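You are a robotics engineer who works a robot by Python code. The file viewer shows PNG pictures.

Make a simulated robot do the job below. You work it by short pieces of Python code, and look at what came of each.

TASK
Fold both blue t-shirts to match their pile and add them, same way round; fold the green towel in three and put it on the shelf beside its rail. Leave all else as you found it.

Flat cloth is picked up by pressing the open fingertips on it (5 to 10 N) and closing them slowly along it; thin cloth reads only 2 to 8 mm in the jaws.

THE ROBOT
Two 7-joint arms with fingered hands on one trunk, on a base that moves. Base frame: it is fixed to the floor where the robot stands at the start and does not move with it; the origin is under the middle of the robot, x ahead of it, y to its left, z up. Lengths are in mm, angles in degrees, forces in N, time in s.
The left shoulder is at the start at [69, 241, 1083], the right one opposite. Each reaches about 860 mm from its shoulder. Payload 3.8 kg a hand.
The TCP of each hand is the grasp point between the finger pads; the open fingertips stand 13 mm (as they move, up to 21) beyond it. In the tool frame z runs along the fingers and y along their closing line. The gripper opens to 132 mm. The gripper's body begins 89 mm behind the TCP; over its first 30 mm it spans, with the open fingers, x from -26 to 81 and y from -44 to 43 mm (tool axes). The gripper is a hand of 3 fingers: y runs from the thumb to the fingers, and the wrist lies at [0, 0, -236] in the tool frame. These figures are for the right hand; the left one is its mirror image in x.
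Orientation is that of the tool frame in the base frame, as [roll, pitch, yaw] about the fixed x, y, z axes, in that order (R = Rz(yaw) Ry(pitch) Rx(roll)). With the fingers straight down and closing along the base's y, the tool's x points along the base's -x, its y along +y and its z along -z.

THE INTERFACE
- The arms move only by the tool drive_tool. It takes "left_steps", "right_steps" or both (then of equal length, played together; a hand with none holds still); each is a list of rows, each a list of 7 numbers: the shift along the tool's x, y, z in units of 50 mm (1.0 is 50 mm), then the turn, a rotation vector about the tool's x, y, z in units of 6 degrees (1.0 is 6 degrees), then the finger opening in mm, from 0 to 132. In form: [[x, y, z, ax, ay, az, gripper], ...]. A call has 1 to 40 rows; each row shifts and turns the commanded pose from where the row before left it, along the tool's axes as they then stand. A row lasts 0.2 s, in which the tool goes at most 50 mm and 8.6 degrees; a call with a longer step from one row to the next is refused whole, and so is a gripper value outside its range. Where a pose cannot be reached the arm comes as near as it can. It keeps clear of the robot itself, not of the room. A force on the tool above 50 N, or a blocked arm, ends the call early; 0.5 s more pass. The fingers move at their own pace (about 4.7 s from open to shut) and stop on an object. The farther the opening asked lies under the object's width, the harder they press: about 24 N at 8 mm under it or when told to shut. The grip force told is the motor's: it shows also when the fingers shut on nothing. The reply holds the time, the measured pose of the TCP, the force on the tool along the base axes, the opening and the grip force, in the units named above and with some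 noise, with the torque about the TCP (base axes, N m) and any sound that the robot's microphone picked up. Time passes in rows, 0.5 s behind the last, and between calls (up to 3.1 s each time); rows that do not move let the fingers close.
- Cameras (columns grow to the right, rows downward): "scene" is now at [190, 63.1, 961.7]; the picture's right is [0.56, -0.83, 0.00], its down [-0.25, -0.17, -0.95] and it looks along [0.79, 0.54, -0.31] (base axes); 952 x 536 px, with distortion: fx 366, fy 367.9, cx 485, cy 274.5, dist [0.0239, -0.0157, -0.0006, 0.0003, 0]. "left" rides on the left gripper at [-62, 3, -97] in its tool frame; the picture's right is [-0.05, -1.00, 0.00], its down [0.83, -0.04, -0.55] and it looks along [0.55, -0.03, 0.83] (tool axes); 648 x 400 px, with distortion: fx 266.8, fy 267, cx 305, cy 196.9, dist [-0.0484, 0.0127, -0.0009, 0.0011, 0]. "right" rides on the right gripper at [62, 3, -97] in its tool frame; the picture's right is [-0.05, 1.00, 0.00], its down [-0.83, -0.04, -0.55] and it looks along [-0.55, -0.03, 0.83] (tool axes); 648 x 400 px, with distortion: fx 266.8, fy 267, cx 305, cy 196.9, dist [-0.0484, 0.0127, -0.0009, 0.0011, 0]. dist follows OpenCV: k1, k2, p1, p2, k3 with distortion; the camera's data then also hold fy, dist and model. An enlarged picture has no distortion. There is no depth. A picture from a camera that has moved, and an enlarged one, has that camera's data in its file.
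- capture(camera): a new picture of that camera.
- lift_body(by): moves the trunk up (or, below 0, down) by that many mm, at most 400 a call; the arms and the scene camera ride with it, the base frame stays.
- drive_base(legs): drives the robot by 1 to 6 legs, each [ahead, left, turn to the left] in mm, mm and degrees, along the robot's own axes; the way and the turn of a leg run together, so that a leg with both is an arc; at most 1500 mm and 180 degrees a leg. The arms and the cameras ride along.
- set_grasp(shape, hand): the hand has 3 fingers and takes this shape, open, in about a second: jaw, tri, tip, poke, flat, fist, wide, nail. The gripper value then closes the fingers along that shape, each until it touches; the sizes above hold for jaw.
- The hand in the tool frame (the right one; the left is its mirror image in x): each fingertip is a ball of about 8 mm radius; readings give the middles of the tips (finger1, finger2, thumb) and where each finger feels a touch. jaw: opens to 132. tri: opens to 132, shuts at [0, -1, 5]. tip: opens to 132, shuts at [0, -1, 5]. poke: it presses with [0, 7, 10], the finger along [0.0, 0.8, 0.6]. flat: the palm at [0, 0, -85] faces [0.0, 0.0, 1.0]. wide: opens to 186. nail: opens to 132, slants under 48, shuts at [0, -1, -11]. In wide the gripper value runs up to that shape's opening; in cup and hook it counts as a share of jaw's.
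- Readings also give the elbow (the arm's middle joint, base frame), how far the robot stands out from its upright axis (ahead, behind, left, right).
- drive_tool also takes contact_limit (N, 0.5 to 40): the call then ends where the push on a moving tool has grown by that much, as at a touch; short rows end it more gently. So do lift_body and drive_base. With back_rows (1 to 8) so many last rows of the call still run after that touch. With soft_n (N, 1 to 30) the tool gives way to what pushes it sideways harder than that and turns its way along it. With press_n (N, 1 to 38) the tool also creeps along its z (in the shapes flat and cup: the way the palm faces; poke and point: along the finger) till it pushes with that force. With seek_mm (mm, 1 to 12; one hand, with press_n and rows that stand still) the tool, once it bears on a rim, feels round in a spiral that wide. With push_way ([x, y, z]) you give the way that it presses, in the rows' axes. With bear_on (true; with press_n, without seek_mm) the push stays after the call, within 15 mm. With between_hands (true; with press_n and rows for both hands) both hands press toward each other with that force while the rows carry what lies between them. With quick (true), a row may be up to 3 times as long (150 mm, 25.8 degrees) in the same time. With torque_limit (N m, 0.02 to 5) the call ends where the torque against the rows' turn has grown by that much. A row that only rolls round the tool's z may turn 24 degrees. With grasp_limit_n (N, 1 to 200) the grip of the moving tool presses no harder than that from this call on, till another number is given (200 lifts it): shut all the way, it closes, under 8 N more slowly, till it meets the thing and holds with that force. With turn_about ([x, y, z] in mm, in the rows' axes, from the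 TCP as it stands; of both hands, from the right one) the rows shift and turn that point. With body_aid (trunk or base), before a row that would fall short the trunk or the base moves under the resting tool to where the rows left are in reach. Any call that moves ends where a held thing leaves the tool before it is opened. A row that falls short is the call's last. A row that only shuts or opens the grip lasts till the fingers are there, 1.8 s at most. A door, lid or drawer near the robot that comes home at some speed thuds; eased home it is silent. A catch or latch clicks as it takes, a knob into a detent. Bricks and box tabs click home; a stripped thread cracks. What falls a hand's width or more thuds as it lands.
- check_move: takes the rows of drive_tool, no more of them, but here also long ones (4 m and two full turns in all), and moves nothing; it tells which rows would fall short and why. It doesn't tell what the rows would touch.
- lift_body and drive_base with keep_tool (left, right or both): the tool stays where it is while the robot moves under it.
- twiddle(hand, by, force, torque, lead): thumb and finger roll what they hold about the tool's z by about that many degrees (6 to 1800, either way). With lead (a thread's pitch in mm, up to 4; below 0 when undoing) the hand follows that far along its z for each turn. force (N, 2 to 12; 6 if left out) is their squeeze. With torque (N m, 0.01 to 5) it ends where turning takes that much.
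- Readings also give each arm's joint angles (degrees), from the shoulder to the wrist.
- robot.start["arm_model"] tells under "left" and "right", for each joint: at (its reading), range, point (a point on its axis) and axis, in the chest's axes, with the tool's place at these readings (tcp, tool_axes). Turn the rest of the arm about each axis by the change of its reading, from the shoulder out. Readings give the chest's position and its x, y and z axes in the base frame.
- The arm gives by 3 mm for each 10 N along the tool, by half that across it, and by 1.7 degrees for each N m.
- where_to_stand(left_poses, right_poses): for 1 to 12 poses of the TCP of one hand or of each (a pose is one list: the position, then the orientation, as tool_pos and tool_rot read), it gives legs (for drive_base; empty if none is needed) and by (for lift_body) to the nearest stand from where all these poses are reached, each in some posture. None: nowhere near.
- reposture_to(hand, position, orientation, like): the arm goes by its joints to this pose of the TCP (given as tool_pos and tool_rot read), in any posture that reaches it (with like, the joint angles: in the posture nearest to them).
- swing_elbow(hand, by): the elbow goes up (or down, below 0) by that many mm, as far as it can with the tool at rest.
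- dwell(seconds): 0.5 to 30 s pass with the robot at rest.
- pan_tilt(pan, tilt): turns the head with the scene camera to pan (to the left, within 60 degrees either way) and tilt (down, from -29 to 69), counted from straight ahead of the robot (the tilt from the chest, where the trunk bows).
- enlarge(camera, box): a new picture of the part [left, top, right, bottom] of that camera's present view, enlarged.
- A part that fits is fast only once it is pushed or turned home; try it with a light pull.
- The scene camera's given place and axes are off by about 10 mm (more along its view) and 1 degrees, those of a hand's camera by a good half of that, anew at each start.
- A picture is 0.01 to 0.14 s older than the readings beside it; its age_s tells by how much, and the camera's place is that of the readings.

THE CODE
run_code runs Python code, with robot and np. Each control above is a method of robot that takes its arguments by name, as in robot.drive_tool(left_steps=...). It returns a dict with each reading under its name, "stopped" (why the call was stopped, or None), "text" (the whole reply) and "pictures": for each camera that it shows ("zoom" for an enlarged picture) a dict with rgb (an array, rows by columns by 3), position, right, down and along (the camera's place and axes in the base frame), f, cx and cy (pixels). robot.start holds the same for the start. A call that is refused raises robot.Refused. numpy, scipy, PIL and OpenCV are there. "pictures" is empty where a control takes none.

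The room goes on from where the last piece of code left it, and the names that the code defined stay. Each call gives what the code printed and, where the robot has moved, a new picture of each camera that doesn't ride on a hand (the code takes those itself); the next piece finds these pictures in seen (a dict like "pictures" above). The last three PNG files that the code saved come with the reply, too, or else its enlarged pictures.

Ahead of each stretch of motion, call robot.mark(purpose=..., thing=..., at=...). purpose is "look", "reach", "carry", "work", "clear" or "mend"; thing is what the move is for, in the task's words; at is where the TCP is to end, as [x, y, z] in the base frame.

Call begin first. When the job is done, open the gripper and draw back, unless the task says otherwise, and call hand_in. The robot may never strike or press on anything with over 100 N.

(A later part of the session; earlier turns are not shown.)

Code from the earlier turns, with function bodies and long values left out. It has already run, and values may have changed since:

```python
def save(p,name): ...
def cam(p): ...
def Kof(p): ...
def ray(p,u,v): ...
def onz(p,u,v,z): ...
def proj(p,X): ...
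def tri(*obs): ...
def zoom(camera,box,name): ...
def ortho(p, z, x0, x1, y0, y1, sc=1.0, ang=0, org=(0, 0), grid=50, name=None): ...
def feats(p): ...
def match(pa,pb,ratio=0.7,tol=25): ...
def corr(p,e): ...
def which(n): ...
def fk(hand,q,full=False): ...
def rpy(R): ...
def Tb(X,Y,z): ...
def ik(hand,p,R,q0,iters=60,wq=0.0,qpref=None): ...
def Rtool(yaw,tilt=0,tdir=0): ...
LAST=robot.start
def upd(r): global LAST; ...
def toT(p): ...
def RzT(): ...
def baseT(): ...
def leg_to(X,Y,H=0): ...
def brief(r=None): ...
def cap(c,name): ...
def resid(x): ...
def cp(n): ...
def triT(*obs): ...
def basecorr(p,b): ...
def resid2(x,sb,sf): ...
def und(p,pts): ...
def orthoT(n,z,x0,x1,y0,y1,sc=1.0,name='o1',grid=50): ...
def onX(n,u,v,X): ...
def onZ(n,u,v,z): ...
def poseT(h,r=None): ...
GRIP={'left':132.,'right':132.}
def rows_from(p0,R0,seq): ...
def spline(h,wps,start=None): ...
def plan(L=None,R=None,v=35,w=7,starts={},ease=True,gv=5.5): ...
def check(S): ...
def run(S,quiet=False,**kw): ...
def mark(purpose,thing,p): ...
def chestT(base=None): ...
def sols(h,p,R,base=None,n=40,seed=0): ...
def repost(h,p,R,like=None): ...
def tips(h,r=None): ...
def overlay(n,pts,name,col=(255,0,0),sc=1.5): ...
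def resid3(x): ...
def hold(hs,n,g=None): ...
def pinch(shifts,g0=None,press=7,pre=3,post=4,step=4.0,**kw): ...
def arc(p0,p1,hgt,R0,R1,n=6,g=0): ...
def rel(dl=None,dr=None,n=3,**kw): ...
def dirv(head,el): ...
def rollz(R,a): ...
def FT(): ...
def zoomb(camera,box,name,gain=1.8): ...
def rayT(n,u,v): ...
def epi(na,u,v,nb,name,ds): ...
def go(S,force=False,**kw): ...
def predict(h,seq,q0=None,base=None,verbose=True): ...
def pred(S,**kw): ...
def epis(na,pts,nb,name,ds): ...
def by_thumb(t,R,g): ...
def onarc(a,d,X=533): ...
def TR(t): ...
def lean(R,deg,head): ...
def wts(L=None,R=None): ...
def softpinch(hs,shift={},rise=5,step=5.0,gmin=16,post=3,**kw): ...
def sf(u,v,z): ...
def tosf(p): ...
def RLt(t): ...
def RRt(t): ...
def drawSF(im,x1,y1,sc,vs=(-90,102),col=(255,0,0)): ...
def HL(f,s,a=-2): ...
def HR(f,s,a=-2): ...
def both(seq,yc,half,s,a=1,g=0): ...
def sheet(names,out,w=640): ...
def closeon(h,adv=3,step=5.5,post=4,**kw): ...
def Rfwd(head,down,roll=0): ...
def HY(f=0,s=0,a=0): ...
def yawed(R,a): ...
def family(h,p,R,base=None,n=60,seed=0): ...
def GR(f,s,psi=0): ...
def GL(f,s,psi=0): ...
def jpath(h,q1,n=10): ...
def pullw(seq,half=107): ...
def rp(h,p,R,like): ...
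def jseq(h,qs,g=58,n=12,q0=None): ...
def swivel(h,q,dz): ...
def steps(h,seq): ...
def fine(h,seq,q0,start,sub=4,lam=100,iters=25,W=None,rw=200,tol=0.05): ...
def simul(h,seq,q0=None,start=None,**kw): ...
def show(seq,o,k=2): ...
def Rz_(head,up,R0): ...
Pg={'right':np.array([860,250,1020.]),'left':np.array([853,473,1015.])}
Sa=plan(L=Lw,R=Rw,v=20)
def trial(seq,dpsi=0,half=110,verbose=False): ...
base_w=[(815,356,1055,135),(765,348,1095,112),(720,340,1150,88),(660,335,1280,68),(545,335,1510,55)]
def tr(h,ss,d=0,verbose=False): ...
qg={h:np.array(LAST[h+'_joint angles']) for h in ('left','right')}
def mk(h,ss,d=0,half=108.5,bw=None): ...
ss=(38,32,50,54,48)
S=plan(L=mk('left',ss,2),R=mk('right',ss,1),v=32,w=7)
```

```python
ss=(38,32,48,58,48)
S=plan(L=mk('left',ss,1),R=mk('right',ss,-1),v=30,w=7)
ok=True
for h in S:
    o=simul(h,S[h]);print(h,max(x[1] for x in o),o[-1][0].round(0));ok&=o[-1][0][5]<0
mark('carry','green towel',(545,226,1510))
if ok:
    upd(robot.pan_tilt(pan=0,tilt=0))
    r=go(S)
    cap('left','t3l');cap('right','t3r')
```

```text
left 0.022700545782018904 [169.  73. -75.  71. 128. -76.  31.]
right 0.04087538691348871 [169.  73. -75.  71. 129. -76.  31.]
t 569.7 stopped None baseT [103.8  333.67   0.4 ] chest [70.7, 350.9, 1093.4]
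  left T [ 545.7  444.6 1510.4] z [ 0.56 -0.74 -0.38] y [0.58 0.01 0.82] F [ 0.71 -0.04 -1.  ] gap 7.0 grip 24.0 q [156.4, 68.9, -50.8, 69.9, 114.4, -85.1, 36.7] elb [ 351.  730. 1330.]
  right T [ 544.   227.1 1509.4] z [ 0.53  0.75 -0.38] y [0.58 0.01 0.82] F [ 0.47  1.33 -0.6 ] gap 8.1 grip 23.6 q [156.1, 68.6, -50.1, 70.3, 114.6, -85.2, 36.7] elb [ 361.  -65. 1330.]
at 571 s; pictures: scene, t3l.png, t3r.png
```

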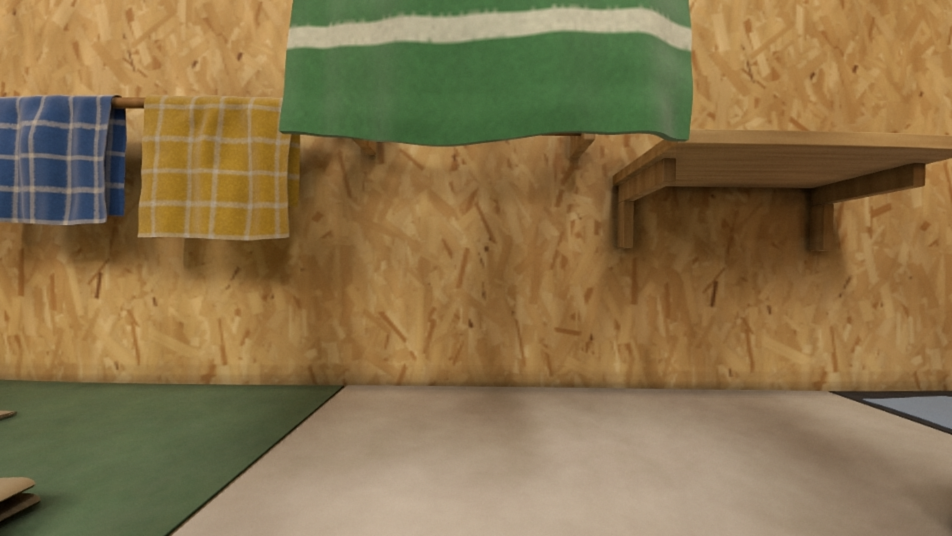

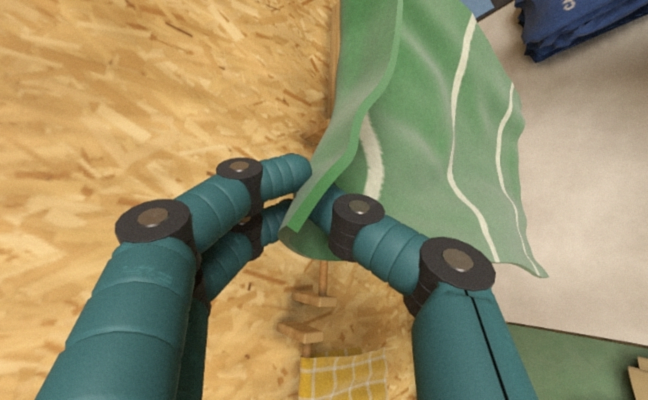

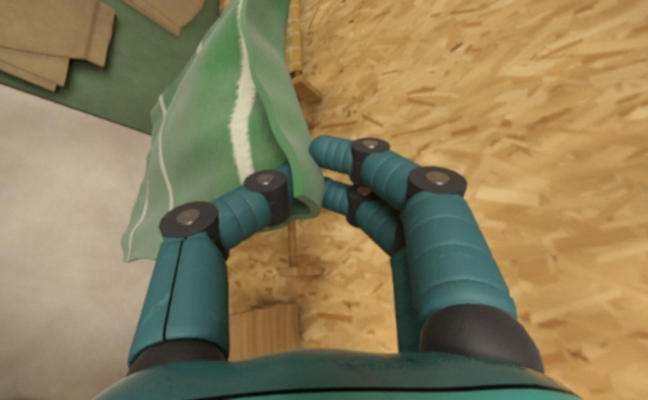

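```python
cap('scene','t3s');cap('left','t3l');cap('right','t3r')
print(triT(('t3l',547,277),('t3s',281,131)));print(triT(('t3r',124,260),('t3s',688,139)))
print(tips('left').round(0),tips('right').round(0))
```

```text
(array([ 544.,  478., 1104.]), [5.6, 5.6])
(array([ 594.,  187., 1122.]), [16.8, 16.8])
[[ 545.  434. 1521.]
 [ 558.  451. 1511.]
 [ 544.  444. 1506.]] [[ 543.  238. 1520.]
 [ 558.  223. 1509.]
 [ 540.  228. 1504.]]
at 575 s; pictures: t3s.png, t3l.png, t3r.png
```

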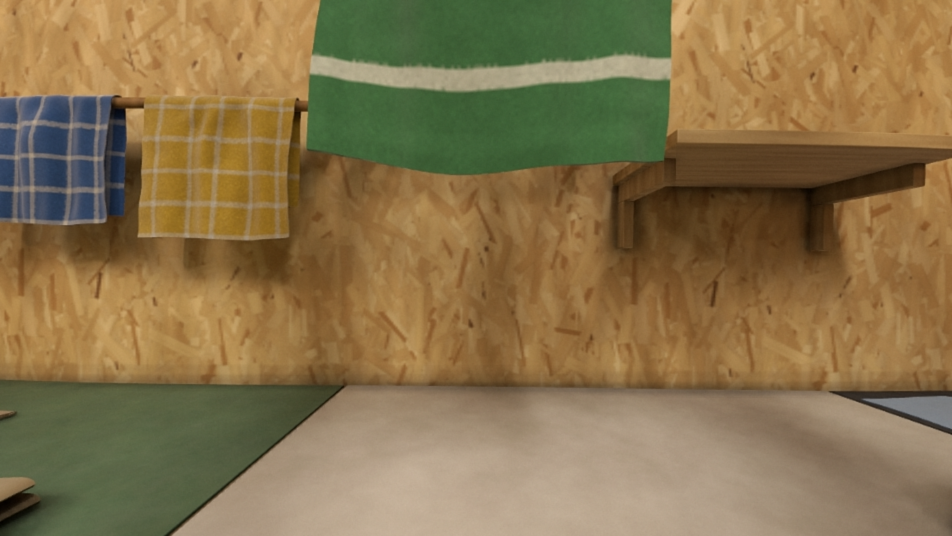

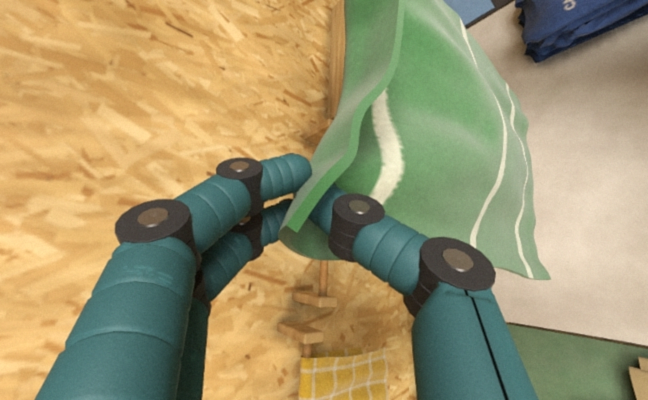

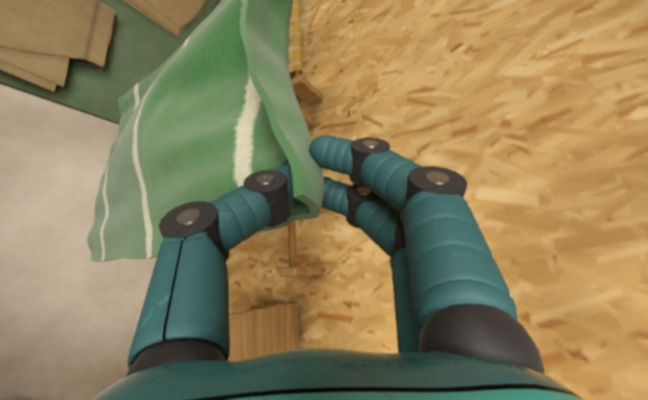

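```python
print(triT(('t3l',549,279),('t3s',307,149)));print(triT(('t3r',91,260),('t3s',664,161)))
print(onX('t3s',460,174,560),onX('t3s',460,174,590))
cap('scene','t3s2');cap('left','t3l2');cap('right','t3r2')
```

```text
(array([ 548.,  473., 1094.]), [3.7, 3.7])
(array([ 568.,  202., 1094.]), [0.8, 0.8])
[ 560.  359. 1081.] [ 590.  361. 1088.]
at 577 s; pictures: t3s2.png, t3l2.png, t3r2.png
```

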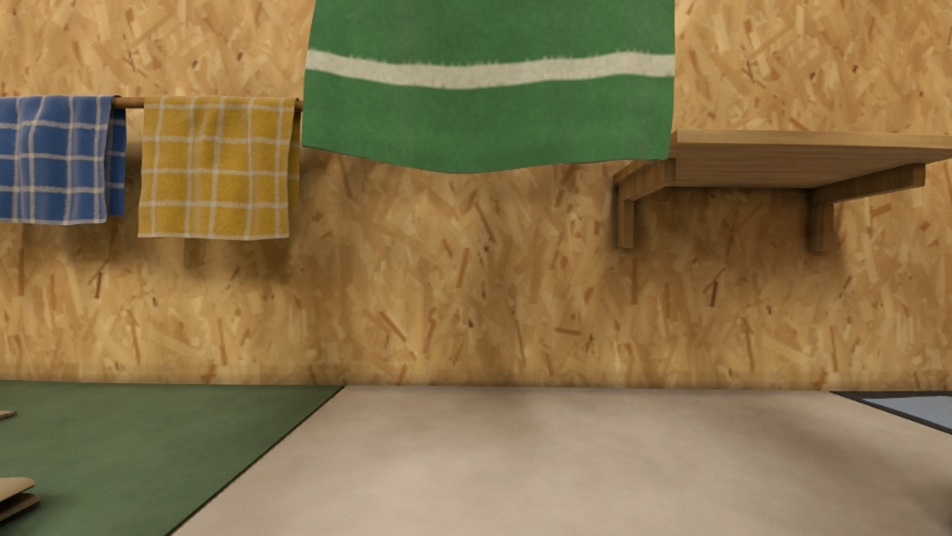

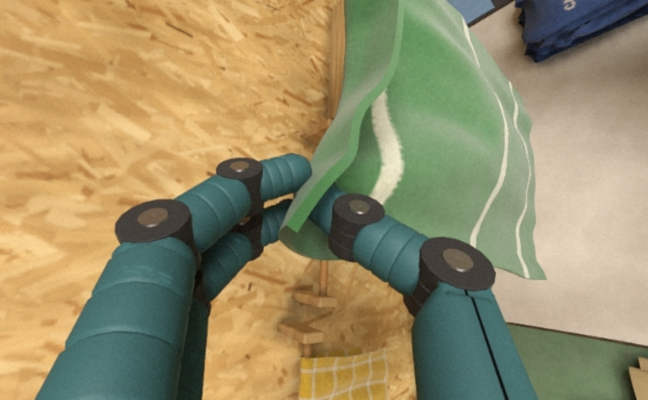

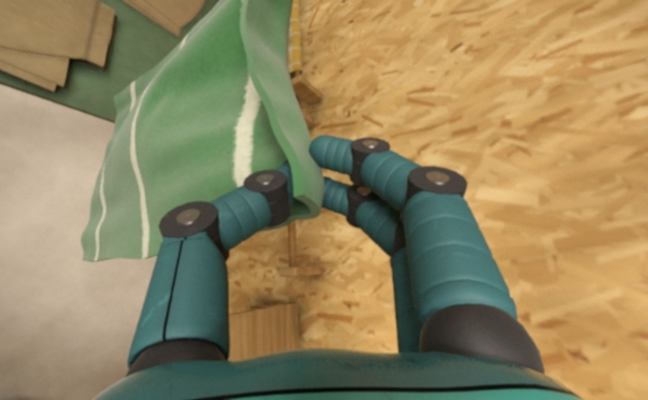

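```python
YC=335.5;HF=109
def lay(seq,s=42,half=None):
    half=half or HF
    L=[((e[0],YC+half,e[1]),GL(e[2],e[4] if len(e)>4 else s,0),e[3] if len(e)>3 else 0) for e in seq]
    R=[((e[0],YC-half,e[1]),GR(e[2],e[4] if len(e)>4 else s,0),e[3] if len(e)>3 else 0) for e in seq];return L,R
L1,R1=lay([(670,1400,46,0,45),(788,1250,38,0,42)])
L2,R2=lay([(780,1215,36),(630,1075,15),(470,925,-12),(540,890,-15),(610,825,-18)])
S=plan(L=L1+L2,R=R1+R2,v=30)
for h in S: show(S[h],simul(h,S[h]),3)
S=plan(L=L1,R=R1,v=22)
mark('carry','green towel',(788,226,1250))
r=go(S)
upd(robot.pan_tilt(pan=0,tilt=25))
```

```text
[ 603.  445. 1465.] [150.  68. -52.  69. 115. -82.  33.] 0.0 [ 374.  730. 1310.] [ 476.  615. 1567.]
[ 667.  445. 1404.] [142.  66. -54.  67. 115. -79.  29.] 0.0 [ 398.  727. 1285.] [ 546.  612. 1519.]
[ 726.  444. 1338.] [135.  64. -56.  64. 114. -76.  24.] 0.0 [ 422.  720. 1259.] [ 610.  608. 1463.]
[ 780.  444. 1268.] [129.  60. -58.  58. 114. -73.  19.] 0.0 [ 445.  705. 1231.] [ 669.  604. 1402.]
[ 760.  444. 1191.] [122.  64. -59.  69. 116. -71.  26.] 0.0 [ 442.  733. 1201.] [ 671.  603. 1342.]
[ 694.  444. 1132.] [115.  73. -59.  89. 120. -67.  36.] 0.0 [ 413.  778. 1182.] [ 627.  603. 1294.]
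[ 628.  444. 1073.] [109.  80. -60. 104. 122. -62.  44.] 0.0 [ 382.  811. 1168.] [ 584.  603. 1243.]
[ 561.  444. 1015.] [102.  86. -62. 117. 125. -58.  49.] 0.0 [ 356.  833. 1158.] [ 545.  603. 1190.]
[495. 444. 957.] [ 96.  90. -65. 127. 126. -53.  52.] 0.0 [ 335.  847. 1148.] [ 507.  603. 1132.]
[506. 444. 903.] [ 91.  83. -69. 118. 129. -56.  48.] 0.0 [ 363.  834. 1117.] [ 548.  603. 1074.]
[580. 444. 857.] [ 90.  70. -71.  97. 130. -63.  39.] 0.0 [ 409.  797. 1078.] [ 630.  603. 1025.]
[610. 444. 825.] [ 89.  64. -72.  86. 131. -66.  34.] 0.0 [ 427.  774. 1056.] [664. 603. 992.]
[ 602.  227. 1464.] [150.  68. -52.  70. 114. -82.  34.] 0.0 [ 382.  -66. 1310.] [ 478.   54. 1567.]
[ 667.  227. 1404.] [142.  67. -54.  69. 114. -79.  31.] 0.0 [ 405.  -64. 1285.] [ 546.   59. 1519.]
[ 726.  226. 1338.] [135.  65. -56.  66. 114. -75.  26.] 0.0 [ 428.  -58. 1258.] [ 610.   63. 1463.]
[ 780.  226. 1268.] [129.  61. -58.  60. 113. -72.  21.] 0.0 [ 451.  -44. 1231.] [ 669.   67. 1402.]
[ 760.  226. 1191.] [121.  65. -59.  71. 116. -70.  28.] 0.0 [ 447.  -71. 1201.] [ 671.   68. 1342.]
[ 694.  226. 1132.] [115.  73. -59.  90. 119. -67.  38.] 0.0 [ 420. -115. 1182.] [ 627.   68. 1294.]
[ 628.  226. 1073.] [109.  81. -60. 106. 121. -62.  46.] 0.0 [ 390. -147. 1169.] [ 584.   68. 1243.]
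[ 561.  226. 1015.] [103.  86. -62. 118. 124. -57.  51.] 0.0 [ 365. -169. 1159.] [ 545.   68. 1190.]
[495. 226. 957.] [ 96.  90. -65. 129. 125. -51.  54.] 0.0 [ 345. -183. 1149.] [ 507.   68. 1132.]
[506. 226. 903.] [ 91.  83. -69. 120. 128. -54.  50.] 0.0 [ 372. -170. 1117.] [ 548.   68. 1074.]
[580. 226. 857.] [ 90.  71. -70.  98. 130. -61.  40.] 0.0 [ 416. -134. 1078.] [ 630.   68. 1026.]
[610. 226. 825.] [ 89.  65. -71.  87. 130. -64.  35.] 0.0 [ 434. -111. 1056.] [664.  68. 992.]
t 580.8 stopped None baseT [103.8  333.67   0.4 ] chest [70.6, 350.9, 1093.4]
  left T [ 789.1  445.2 1250.6] z [ 0.46 -0.67 -0.58] y [ 0.79 -0.    0.62] F [ 0.86 -0.28 -0.8 ] gap 7.0 grip 23.9 q [127.6, 58.5, -58.0, 56.6, 113.9, -73.0, 17.8] elb [ 451.  702. 1225.]
  right T [ 789.1  226.1 1250.7] z [ 0.46  0.67 -0.58] y [ 0.78 -0.    0.62] F [ 0.12  1.1  -0.2 ] gap 8.1 grip 23.9 q [127.2, 59.7, -57.9, 59.4, 112.5, -71.9, 20.7] elb [ 455.  -42. 1224.]
at 582 s; pictures: scene
```

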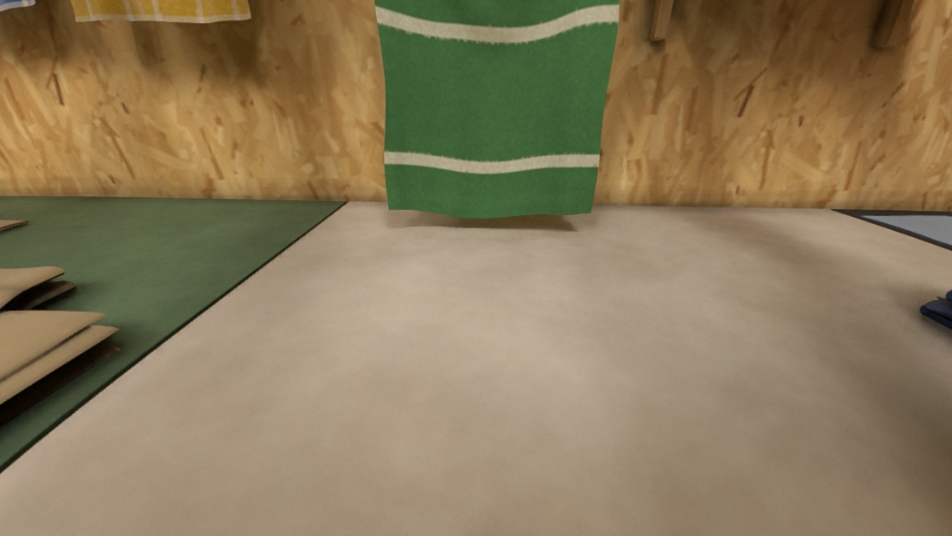

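```python
L2,R2=lay([(780,1226,36),(743,1196,31),(622,1076,13),(470,925,-12)])
S=plan(L=L2,R=R2,v=[14,16,24,24])
mark('work','green towel',(470,226,925))
r=go(S)
cap('scene','t4s');cap('left','t4l');cap('right','t4r')
```

```text
t 587.7 stopped None baseT [103.8  333.67   0.4 ] chest [70.7, 350.9, 1093.6]
  left T [468.9 444.1 925.8] z [-0.15 -0.67 -0.73] y [ 0.98  0.   -0.21] F [ 0.31  0.04 -0.8 ] gap 6.0 grip 23.9 q [92.3, 88.6, -67.1, 127.9, 128.6, -52.6, 51.9] elb [ 338.  848. 1136.]
  right T [468.8 224.5 926.4] z [-0.17  0.67 -0.73] y [ 0.98  0.01 -0.21] F [-0.02  0.92 -0.2 ] gap 7.8 grip 24.1 q [92.5, 88.7, -67.2, 128.7, 128.2, -52.1, 53.1] elb [ 349. -183. 1137.]
at 588 s; pictures: scene, t4s.png, t4l.png, t4r.png
```

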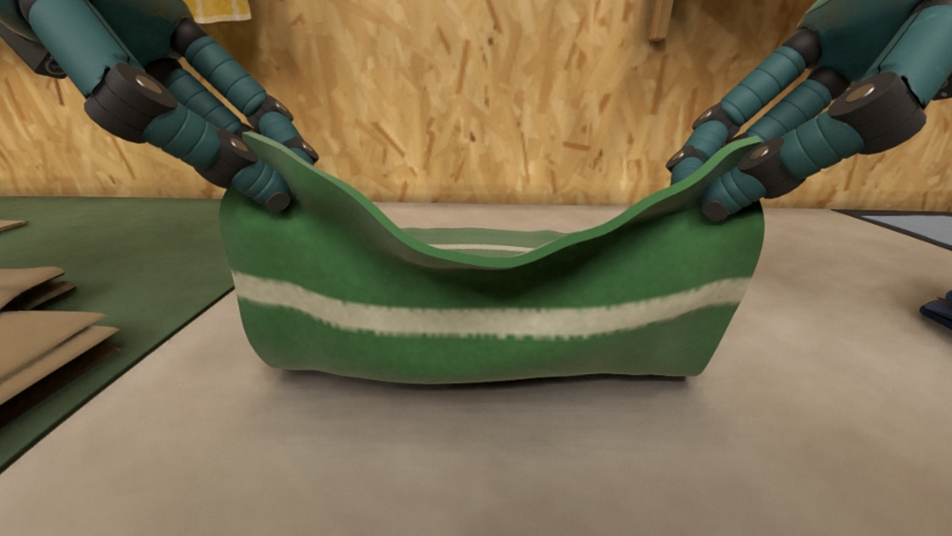

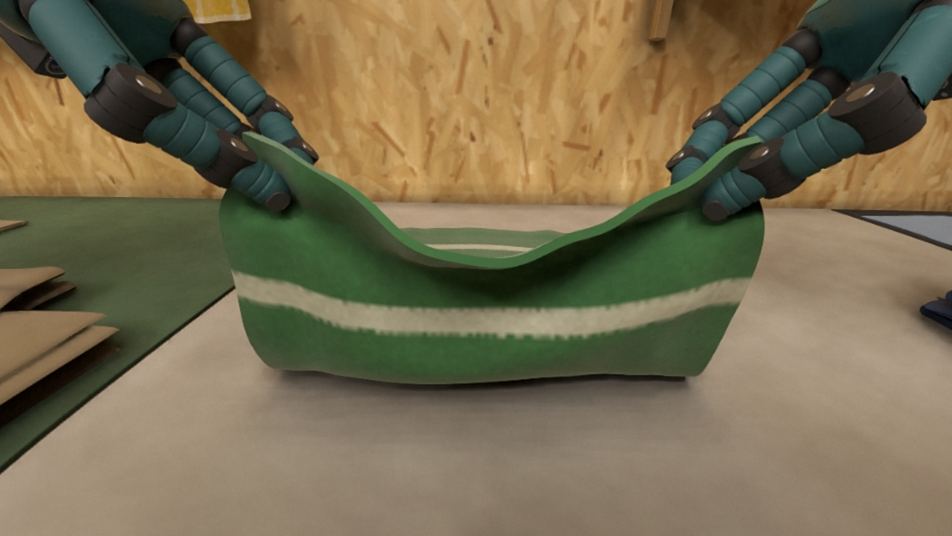

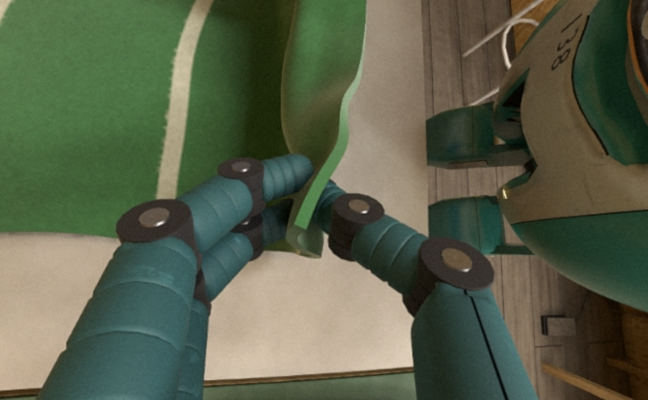

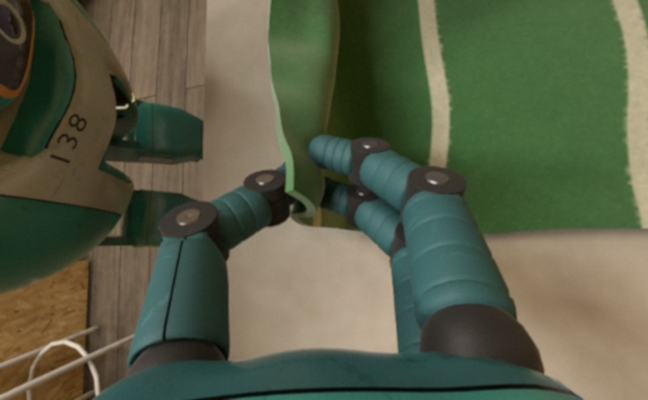

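```python
print('far end',onZ('t4s',420,228,803),onZ('t4s',480,228,803),onZ('t4s',550,231,803),'far stripe',onZ('t4s',480,247,803))
print('R cam: mid stripe',onZ('t4r',440,160,803),onZ('t4r',428,10,803),'far stripe',onZ('t4r',644,220,803),onZ('t4r',627,10,803),'edge',onZ('t4r',470,233,803),onZ('t4r',630,230,803))
print('L cam: mid stripe',onZ('t4l',168,190,803),onZ('t4l',200,10,803),'edge',onZ('t4l',110,237,803),onZ('t4l',5,233,803))
print('corner L',triT(('t4l',302,227),('t4s',246,135)),'R',triT(('t4r',290,192),('t4s',760,141)))
print(tips('left').round(0),tips('right').round(0))
```

```text
far end [790.5 431.5 803. ] [795.7 345.6 803. ] [788.1 245.3 803. ] far stripe [720.5 344.4 803. ]
R cam: mid stripe [558.4 254.8 803. ] [563.9 402.  803. ] far stripe [694.2 195.6 803. ] [711.8 365.4 803. ] edge [575.5 191.2 803. ] [684.8 188.6 803. ]
L cam: mid stripe [556.3 429.5 803. ] [550.5 258.8 803. ] edge [594.2 470.  803. ] [663.8 471.3 803. ]
corner L (array([477., 457., 953.]), [1.0, 1.0]) R (array([469., 212., 956.]), [0.9, 0.9])
[[477. 434. 932.]
 [474. 451. 915.]
 [464. 443. 926.]] [[478. 236. 931.]
 [475. 217. 915.]
 [463. 225. 928.]]
at 588 s; pictures: none, as the robot has not moved
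```

```python
YC=333
L2,R2=lay([(495,918,-20),(548,890,-33),(596,834,-45)],half=117)
S=plan(L=L2,R=R2,v=16,w=5)
for h in S: show(S[h],simul(h,S[h]),4)
mark('work','green towel',(596,216,834))
r=go(S)
cap('scene','t5s');cap('left','t5l');cap('right','t5r')
```

```text
[515. 450. 909.] [ 92.  78. -69. 108. 137. -66.  48.] 0.0 [ 383.  820. 1106.] [ 591.  608. 1068.]
[564. 450. 876.] [ 92.  65. -72.  85. 142. -79.  44.] 0.0 [ 428.  776. 1070.] [ 670.  608. 1016.]
[596. 450. 834.] [ 91.  53. -74.  64. 144. -89.  40.] 0.0 [ 457.  727. 1036.] [720. 608. 958.]
[515. 216. 909.] [ 92.  79. -69. 109. 137. -65.  48.] 0.0 [ 388. -159. 1108.] [ 591.   58. 1068.]
[564. 216. 876.] [ 91.  66. -72.  87. 142. -77.  45.] 0.0 [ 432. -115. 1072.] [ 670.   58. 1016.]
[596. 216. 834.] [ 90.  55. -74.  66. 144. -88.  40.] 0.0 [ 460.  -68. 1037.] [720.  58. 958.]
t 590.8 stopped None baseT [103.8  333.67   0.4 ] chest [70.7, 351.0, 1093.0]
  left T [596.4 449.9 833.7] z [-0.53 -0.67 -0.52] y [ 0.71 -0.   -0.71] F [ 0.72 -0.96 -0.7 ] gap 6.0 grip 23.6 q [90.7, 53.3, -73.7, 63.6, 143.5, -89.3, 39.5] elb [ 457.  726. 1034.]
  right T [596.4 215.2 834.7] z [-0.52  0.67 -0.53] y [ 0.71 -0.01 -0.7 ] F [-0.18  0.65 -0.2 ] gap 7.8 grip 24.4 q [90.1, 55.5, -73.3, 66.7, 143.5, -87.2, 40.8] elb [ 459.  -70. 1036.]
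at 591 s; pictures: scene, t5s.png, t5l.png, t5r.png
```

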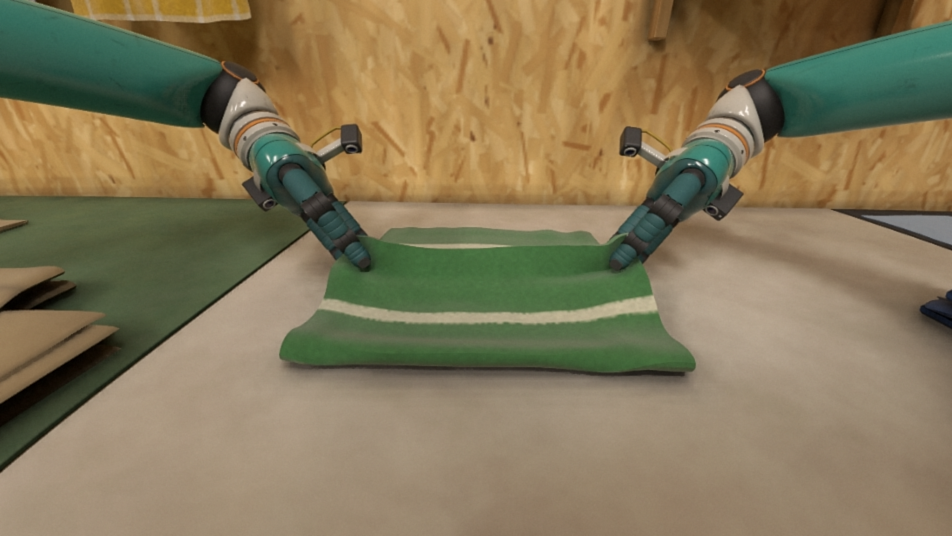

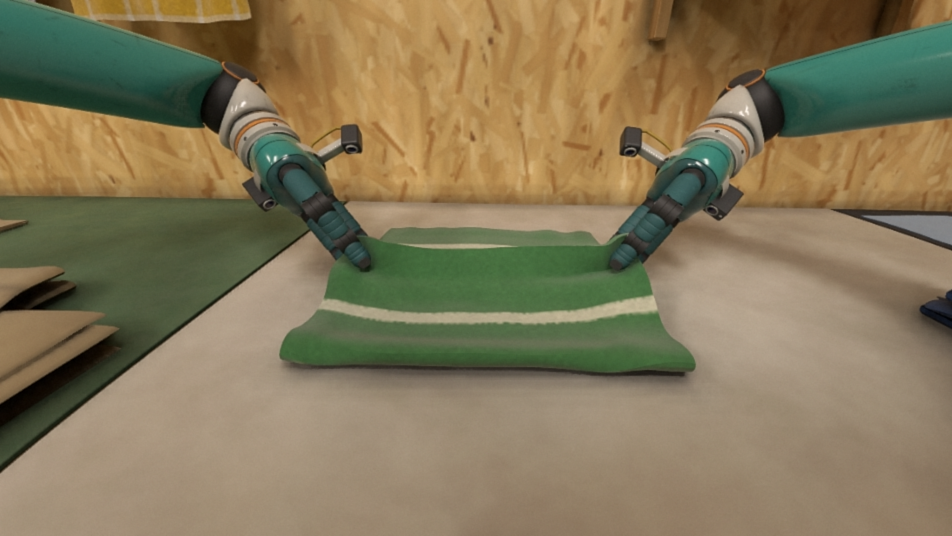

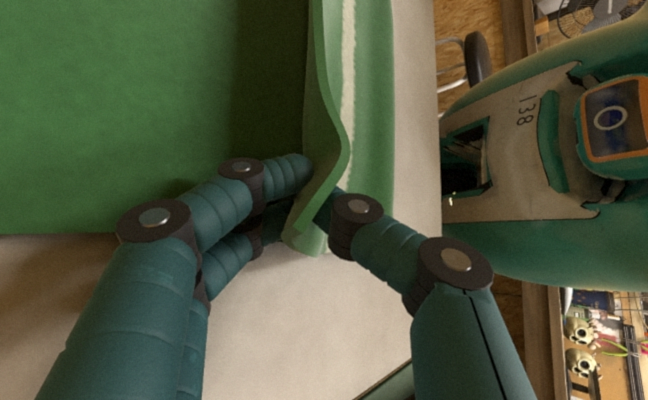

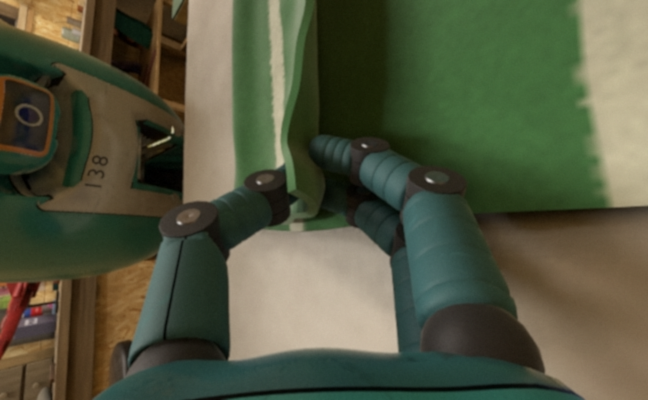

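```python
for u,v in ((283,357),(390,365),(490,366),(600,370),(693,368)): print('fold',onZ('t5s',u,v,807))
print('stripe',onZ('t5s',490,318,809),onZ('t5s',490,318,815))
print('R cam stripe edge',triT(('t5r',297,227),('t5s',655,304)),'far stripe',onZ('t5r',600,200,803),onZ('t5r',578,10,803))
print('fold R cam',onZ('t5r',234,100,807),'L cam',onZ('t5l',393,100,807))
orthoT('t5s',806,440,840,150,520,2.0,'o1')
```

```text
fold [492.8 477.4 807. ]
fold [486.1 402.  807. ]
fold [486.7 334.1 807. ]
fold [484.7 259.6 807. ]
fold [488.7 194.9 807. ]
stripe [544.1 333.6 809. ] [534.6 333.8 815. ]
R cam stripe edge (array([564., 191., 814.]), [0.3, 0.3]) far stripe [690.  191.6 803. ] [694.4 254.1 803. ]
fold R cam [478.7 312.6 807. ] L cam [455.2 335.2 807. ]
at 591 s; pictures: o1.png
```

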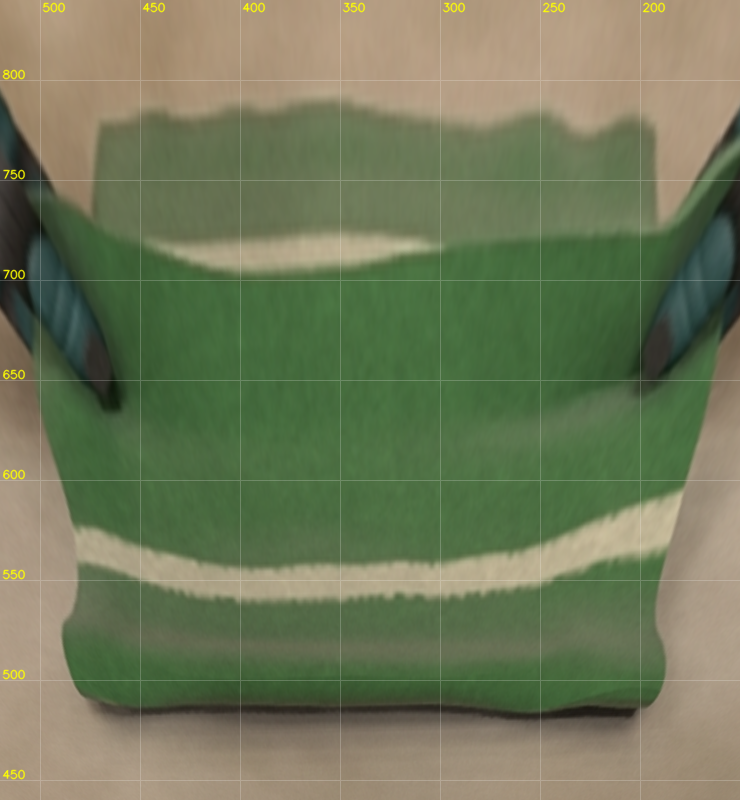

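```python
def lay2(seq):
    L=[((X,YC+hf,z),GL(f,s,0),g) for X,z,f,s,hf,g in seq];R=[((X,YC-hf,z),GR(f,s,0),g) for X,z,f,s,hf,g in seq];return L,R
YC=332
L2,R2=lay2([(593,840,-45,42,117,22),(622,846,-42,41,128,34),(680,868,-26,28,128,46),(758,862,-2,6,116,50)])
S=plan(L=L2,R=R2,v=22,w=6)
for h in S: show(S[h],simul(h,S[h]),4)
mark('reach','green towel',(758,216,816))
r=go(S)
cap('scene','t6s');cap('left','t6l');cap('right','t6r')
```

```text
[593. 449. 839.] [ 91.  54. -74.  66. 144. -89.  41.] 0.0 [ 455.  730. 1037.] [717. 607. 963.]
[633. 460. 851.] [ 96.  51. -75.  56. 139. -93.  36.] 0.0 [ 471.  705. 1054.] [748. 605. 999.]
[695. 459. 868.] [107.  45. -80.  49. 125. -92.  31.] 0.0 [ 493.  659. 1096.] [ 771.  552. 1071.]
[750. 450. 863.] [114.  39. -87.  48. 110. -83.  32.] 0.0 [ 502.  618. 1121.] [ 767.  482. 1097.]
[758. 448. 862.] [115.  38. -88.  48. 108. -82.  33.] 0.0 [ 502.  612. 1122.] [ 766.  473. 1097.]
[593. 215. 839.] [ 90.  56. -73.  68. 144. -87.  41.] 0.0 [ 458.  -73. 1038.] [717.  57. 963.]
[633. 204. 851.] [ 96.  53. -74.  58. 139. -92.  37.] 0.0 [ 474.  -48. 1054.] [748.  59. 999.]
[695. 205. 868.] [107.  47. -79.  51. 124. -91.  32.] 0.0 [ 496.   -3. 1097.] [ 771.  112. 1071.]
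[750. 214. 863.] [114.  41. -86.  51. 109. -83.  34.] 0.0 [ 506.   38. 1121.] [ 767.  182. 1097.]
[758. 216. 862.] [114.  40. -87.  50. 107. -82.  34.] 0.0 [ 507.   45. 1123.] [ 766.  191. 1097.]
t 595.8 stopped None baseT [103.8  333.67   0.4 ] chest [70.7, 350.9, 1094.1]
  left T [758.4 448.4 863. ] z [-0.03 -0.1  -0.99] y [ 1.    0.   -0.03] F [ 0.12 -0.43 -0.3 ] gap 48.4 grip 0.0 q [114.3, 37.7, -86.4, 47.6, 106.9, -83.0, 32.9] elb [ 503.  612. 1121.]
  right T [758.3 215.6 860. ] z [-0.04  0.11 -0.99] y [ 1.    0.   -0.04] F [-0.18  0.65  0.  ] gap 48.6 grip 0.1 q [114.3, 39.6, -87.7, 49.7, 108.3, -81.8, 33.7] elb [ 507.   46. 1123.]
at 596 s; pictures: scene, t6s.png, t6l.png, t6r.png
```

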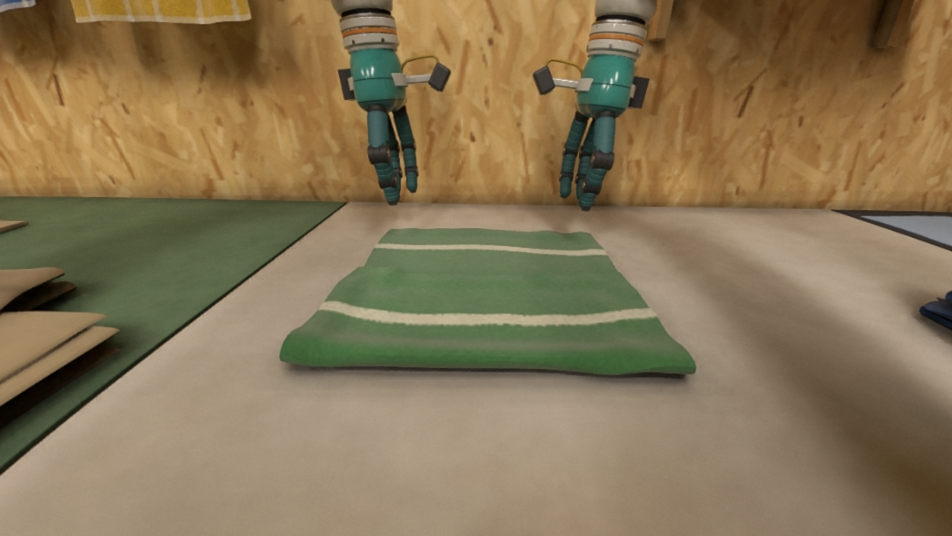

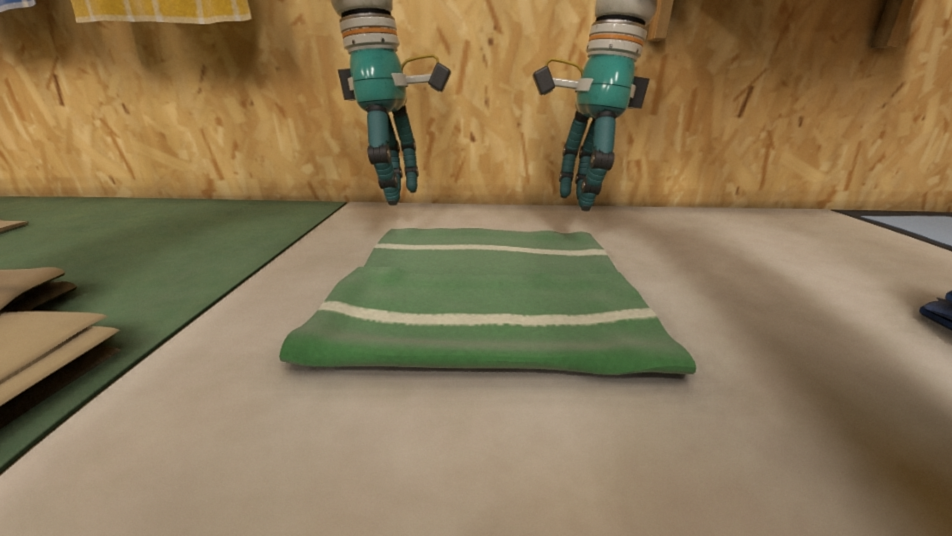

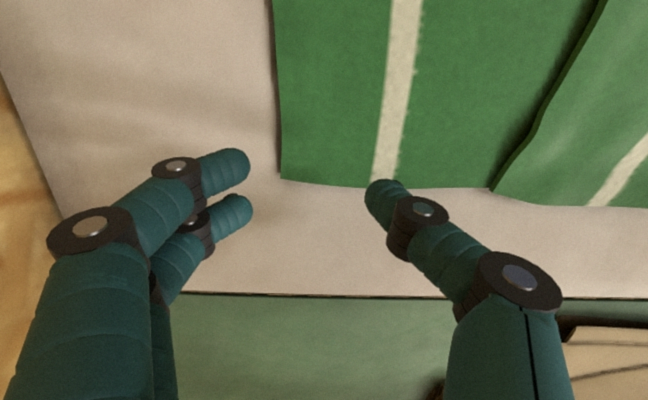

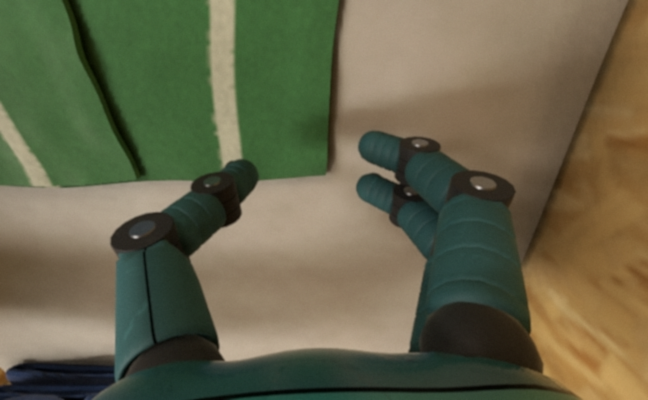

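```python
print('far corner L',onZ('t6l',281,178,804),triT(('t6l',281,178),('t6s',390,229)),'edge',onZ('t6l',279,120,804),onZ('t6l',273,5,804))
print('far corner R',onZ('t6r',327,174,804),triT(('t6r',327,174),('t6s',589,233)),'edge',onZ('t6r',331,110,804),onZ('t6r',339,5,804))
print('C end L',onZ('t6l',494,190,808),onZ('t6l',536,127,808),onZ('t6l',600,5,808),'R',onZ('t6r',137,180,808),onZ('t6r',97,95,808),onZ('t6r',72,5,808))
print('A stripe L',onZ('t6l',385,175,804),onZ('t6l',407,5,804),'R',onZ('t6r',229,160,804),onZ('t6r',221,5,804))
print('C stripe L',onZ('t6l',600,204,808),'R',onZ('t6r',40,184,808),onZ('t6r',3,120,808))
print(tips('left').round(0),tips('right').round(0))
```

```text
far corner L [771.6 465.5 804. ] (array([771., 467., 807.]), [2.5, 2.5]) edge [773.5 428.1 804. ] [777.5 371.3 804. ]
far corner R [768.4 191.5 804. ] (array([768., 194., 808.]), [0.9, 0.9]) edge [771.6 235.  804. ] [776.6 290.3 804. ]
C end L [626.5 465.7 808. ] [616.5 422.  808. ] [612.  359.8 808. ] R [630.4 194.2 808. ] [624.3 253.3 808. ] [629.3 300.3 808. ]
A stripe L [703.2 460.1 804. ] [710.  366.8 804. ] R [700.4 204.8 804. ] [712.1 294.5 804. ]
C stripe L [540.2 473.2 808. ] R [550.7 194.1 808. ] [549.8 242.  808. ]
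[[790. 436. 858.]
 [790. 460. 856.]
 [725. 448. 860.]] [[791. 228. 854.]
 [791. 204. 851.]
 [724. 216. 858.]]
at 596 s; pictures: none, as the robot has not moved
```

```python
S=plan(L=[((754,444,819),GL(-1,5,0),50)],R=[((752,215,819),GR(-1,5,0),50)],v=14)
mark('reach','green towel',(752,215,815))
r=go(S)
still=[[0,0,0,0,0,0,50]]*5
r=upd(robot.drive_tool(left_steps=still,right_steps=still,press_n=2.5));brief()
print(tips('left').round(0),tips('right').round(0))
zoomb('left',[180,80,460,270],'z2',1.3);zoomb('right',[170,70,450,260],'z3',1.3)
```

```text
t 597.9 stopped None baseT [103.8  333.67   0.4 ] chest [71.0, 351.0, 1093.2]
  left T [754.3 444.5 818.8] z [-0.02 -0.09 -1.  ] y [ 1.   -0.01 -0.02] F [ 0.39 -0.59 -0.7 ] gap 48.4 grip 0.0 q [111.8, 37.3, -89.4, 50.5, 106.3, -77.2, 34.3] elb [ 503.  613. 1103.]
  right T [752.2 215.6 820.5] z [-0.02  0.09 -1.  ] y [ 1.    0.   -0.02] F [ 0.04  0.71 -0.2 ] gap 48.6 grip 0.0 q [111.3, 40.2, -88.5, 54.4, 104.9, -77.1, 36.8] elb [ 506.   38. 1105.]
t 599.3 stopped None baseT [103.9  333.65   0.4 ] chest [70.8, 350.8, 1093.3]
  left T [753.3 444.2 813.2] z [-0.02 -0.09 -1.  ] y [ 1.   -0.01 -0.02] F [ 0.23 -0.86  2.7 ] gap 48.4 grip 0.1 q [111.4, 36.9, -89.5, 50.2, 105.9, -77.0, 34.5] elb [ 504.  611. 1100.]
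  right T [752.1 215.6 814.7] z [-0.02  0.09 -1.  ] y [ 1.    0.   -0.02] F [0.12 0.59 0.2 ] gap 48.6 grip 0.1 q [110.7, 39.9, -88.5, 54.1, 104.6, -76.7, 36.7] elb [ 506.   39. 1102.]
   left_touch [None, [16.3, 32.6, 15.1], None]
[[785. 432. 809.]
 [785. 456. 807.]
 [720. 444. 810.]] [[785. 228. 809.]
 [785. 204. 807.]
 [718. 216. 812.]]
at 599 s; pictures: scene, z2.png, z3.png
```

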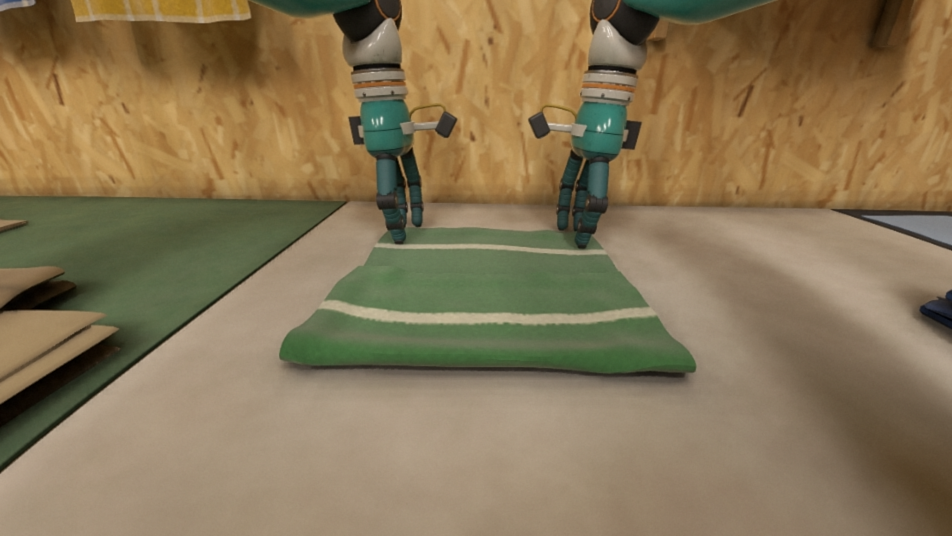

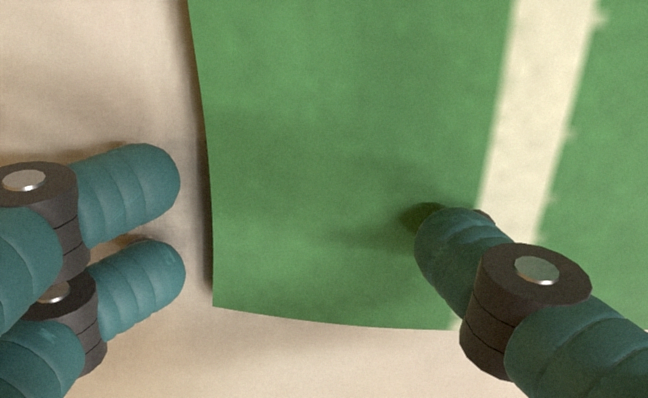

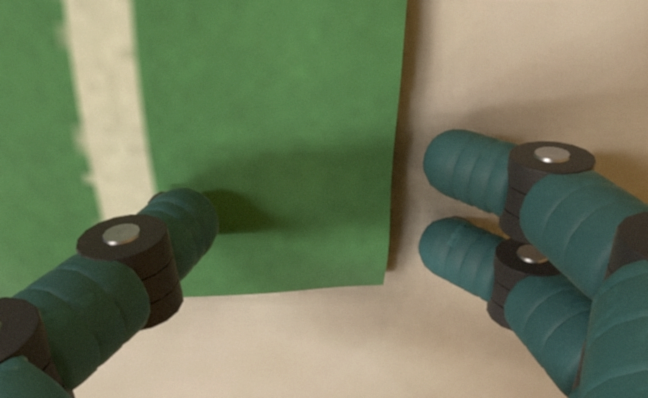

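```python
r=upd(robot.drive_tool(right_steps=[[0,0,0,0,0,0,50]]*3,press_n=2));brief()
mark('work','green towel',(742,215,820))
r=softpinch(['left','right'],shift={'left':(-12,0,0),'right':(-12,0,0)},rise=5,gmin=15)
zoomb('left',[180,80,460,270],'z2',1.3);zoomb('right',[170,70,450,260],'z3',1.3)
```

```text
t 600.4 stopped None baseT [103.9  333.65   0.4 ] chest [70.7, 350.9, 1093.3]
  left T [753.  444.1 813.1] z [-0.02 -0.09 -1.  ] y [ 1.   -0.01 -0.02] F [ 0.92 -0.49  2.3 ] gap 49.4 grip 0.1 q [111.4, 36.8, -89.5, 50.1, 105.9, -77.1, 34.4] elb [ 504.  611. 1100.]
  right T [751.7 216.3 813.3] z [-0.02  0.09 -1.  ] y [ 1.    0.   -0.02] F [0.1  0.49 2.  ] gap 48.9 grip 0.1 q [110.6, 39.8, -88.4, 54.1, 104.5, -76.6, 36.8] elb [ 506.   38. 1101.]
   left_touch [None, [16.1, 33.4, 15.2], None]
   right_touch [None, [-15.9, 33.0, 14.3], None]
t 603.1 stopped None baseT [103.8  333.67   0.4 ] chest [71.0, 351.0, 1093.2]
  left T [745.7 444.  817.6] z [-0.02 -0.08 -1.  ] y [ 1.   -0.01 -0.02] F [ 0.31 -0.47 -0.8 ] gap 11.4 grip 24.0 q [111.7, 38.9, -89.4, 54.6, 105.3, -76.7, 36.9] elb [ 502.  622. 1105.]
  right T [743.4 216.3 817.3] z [-0.02  0.09 -1.  ] y [ 1.    0.   -0.02] F [ 0.14  0.69 -0.1 ] gap 9.1 grip 24.7 q [110.8, 41.8, -88.2, 58.4, 104.0, -76.4, 39.2] elb [ 505.   29. 1105.]
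at 603 s; pictures: scene, z2.png, z3.png
```

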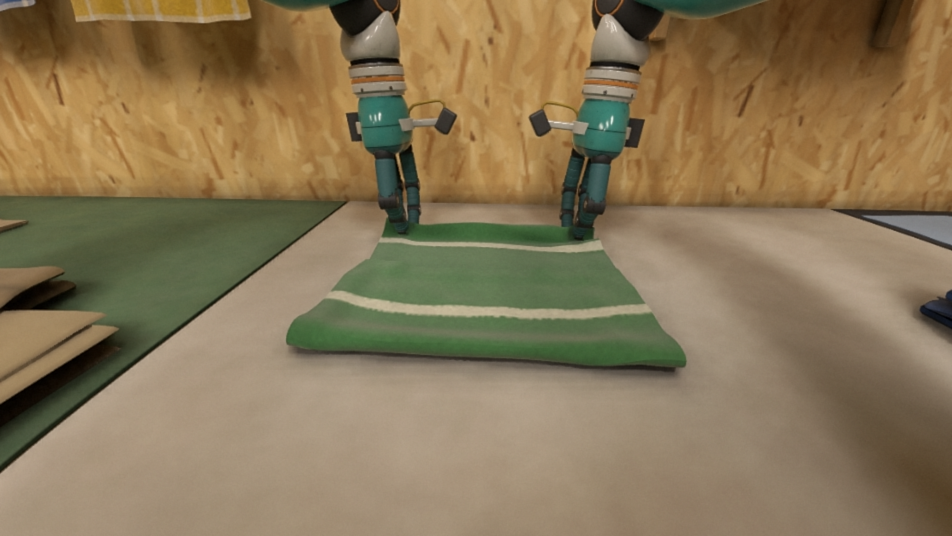

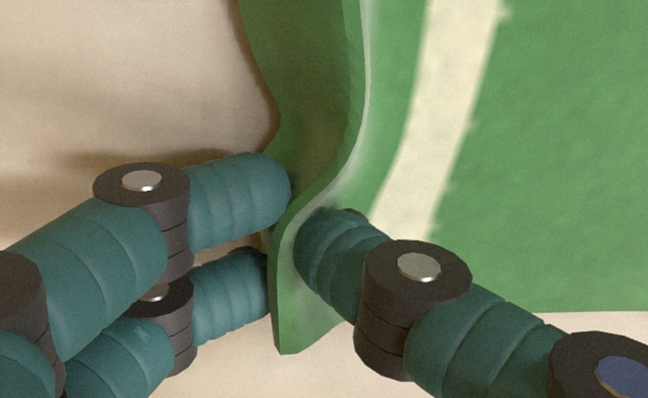

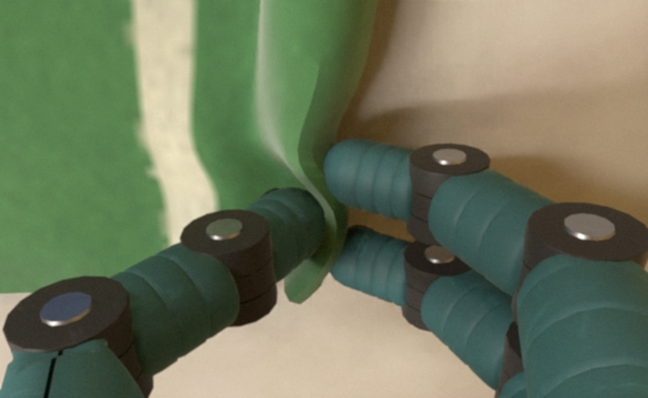

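```python
cap('scene','t7s');cap('left','t7l');cap('right','t7r')
for u,v in ((289,341),(390,353),(490,357),(600,362),(684,361)): print('fold',onZ('t7s',u,v,807))
orthoT('t7s',808,460,840,150,520,2.0,'o1')
```

```text
fold [511.5 482.2 807. ]
fold [499.2 405.1 807. ]
fold [496.5 333.9 807. ]
fold [493.3 257.2 807. ]
fold [496.2 197.4 807. ]
at 603 s; pictures: t7l.png, t7r.png, o1.png
```

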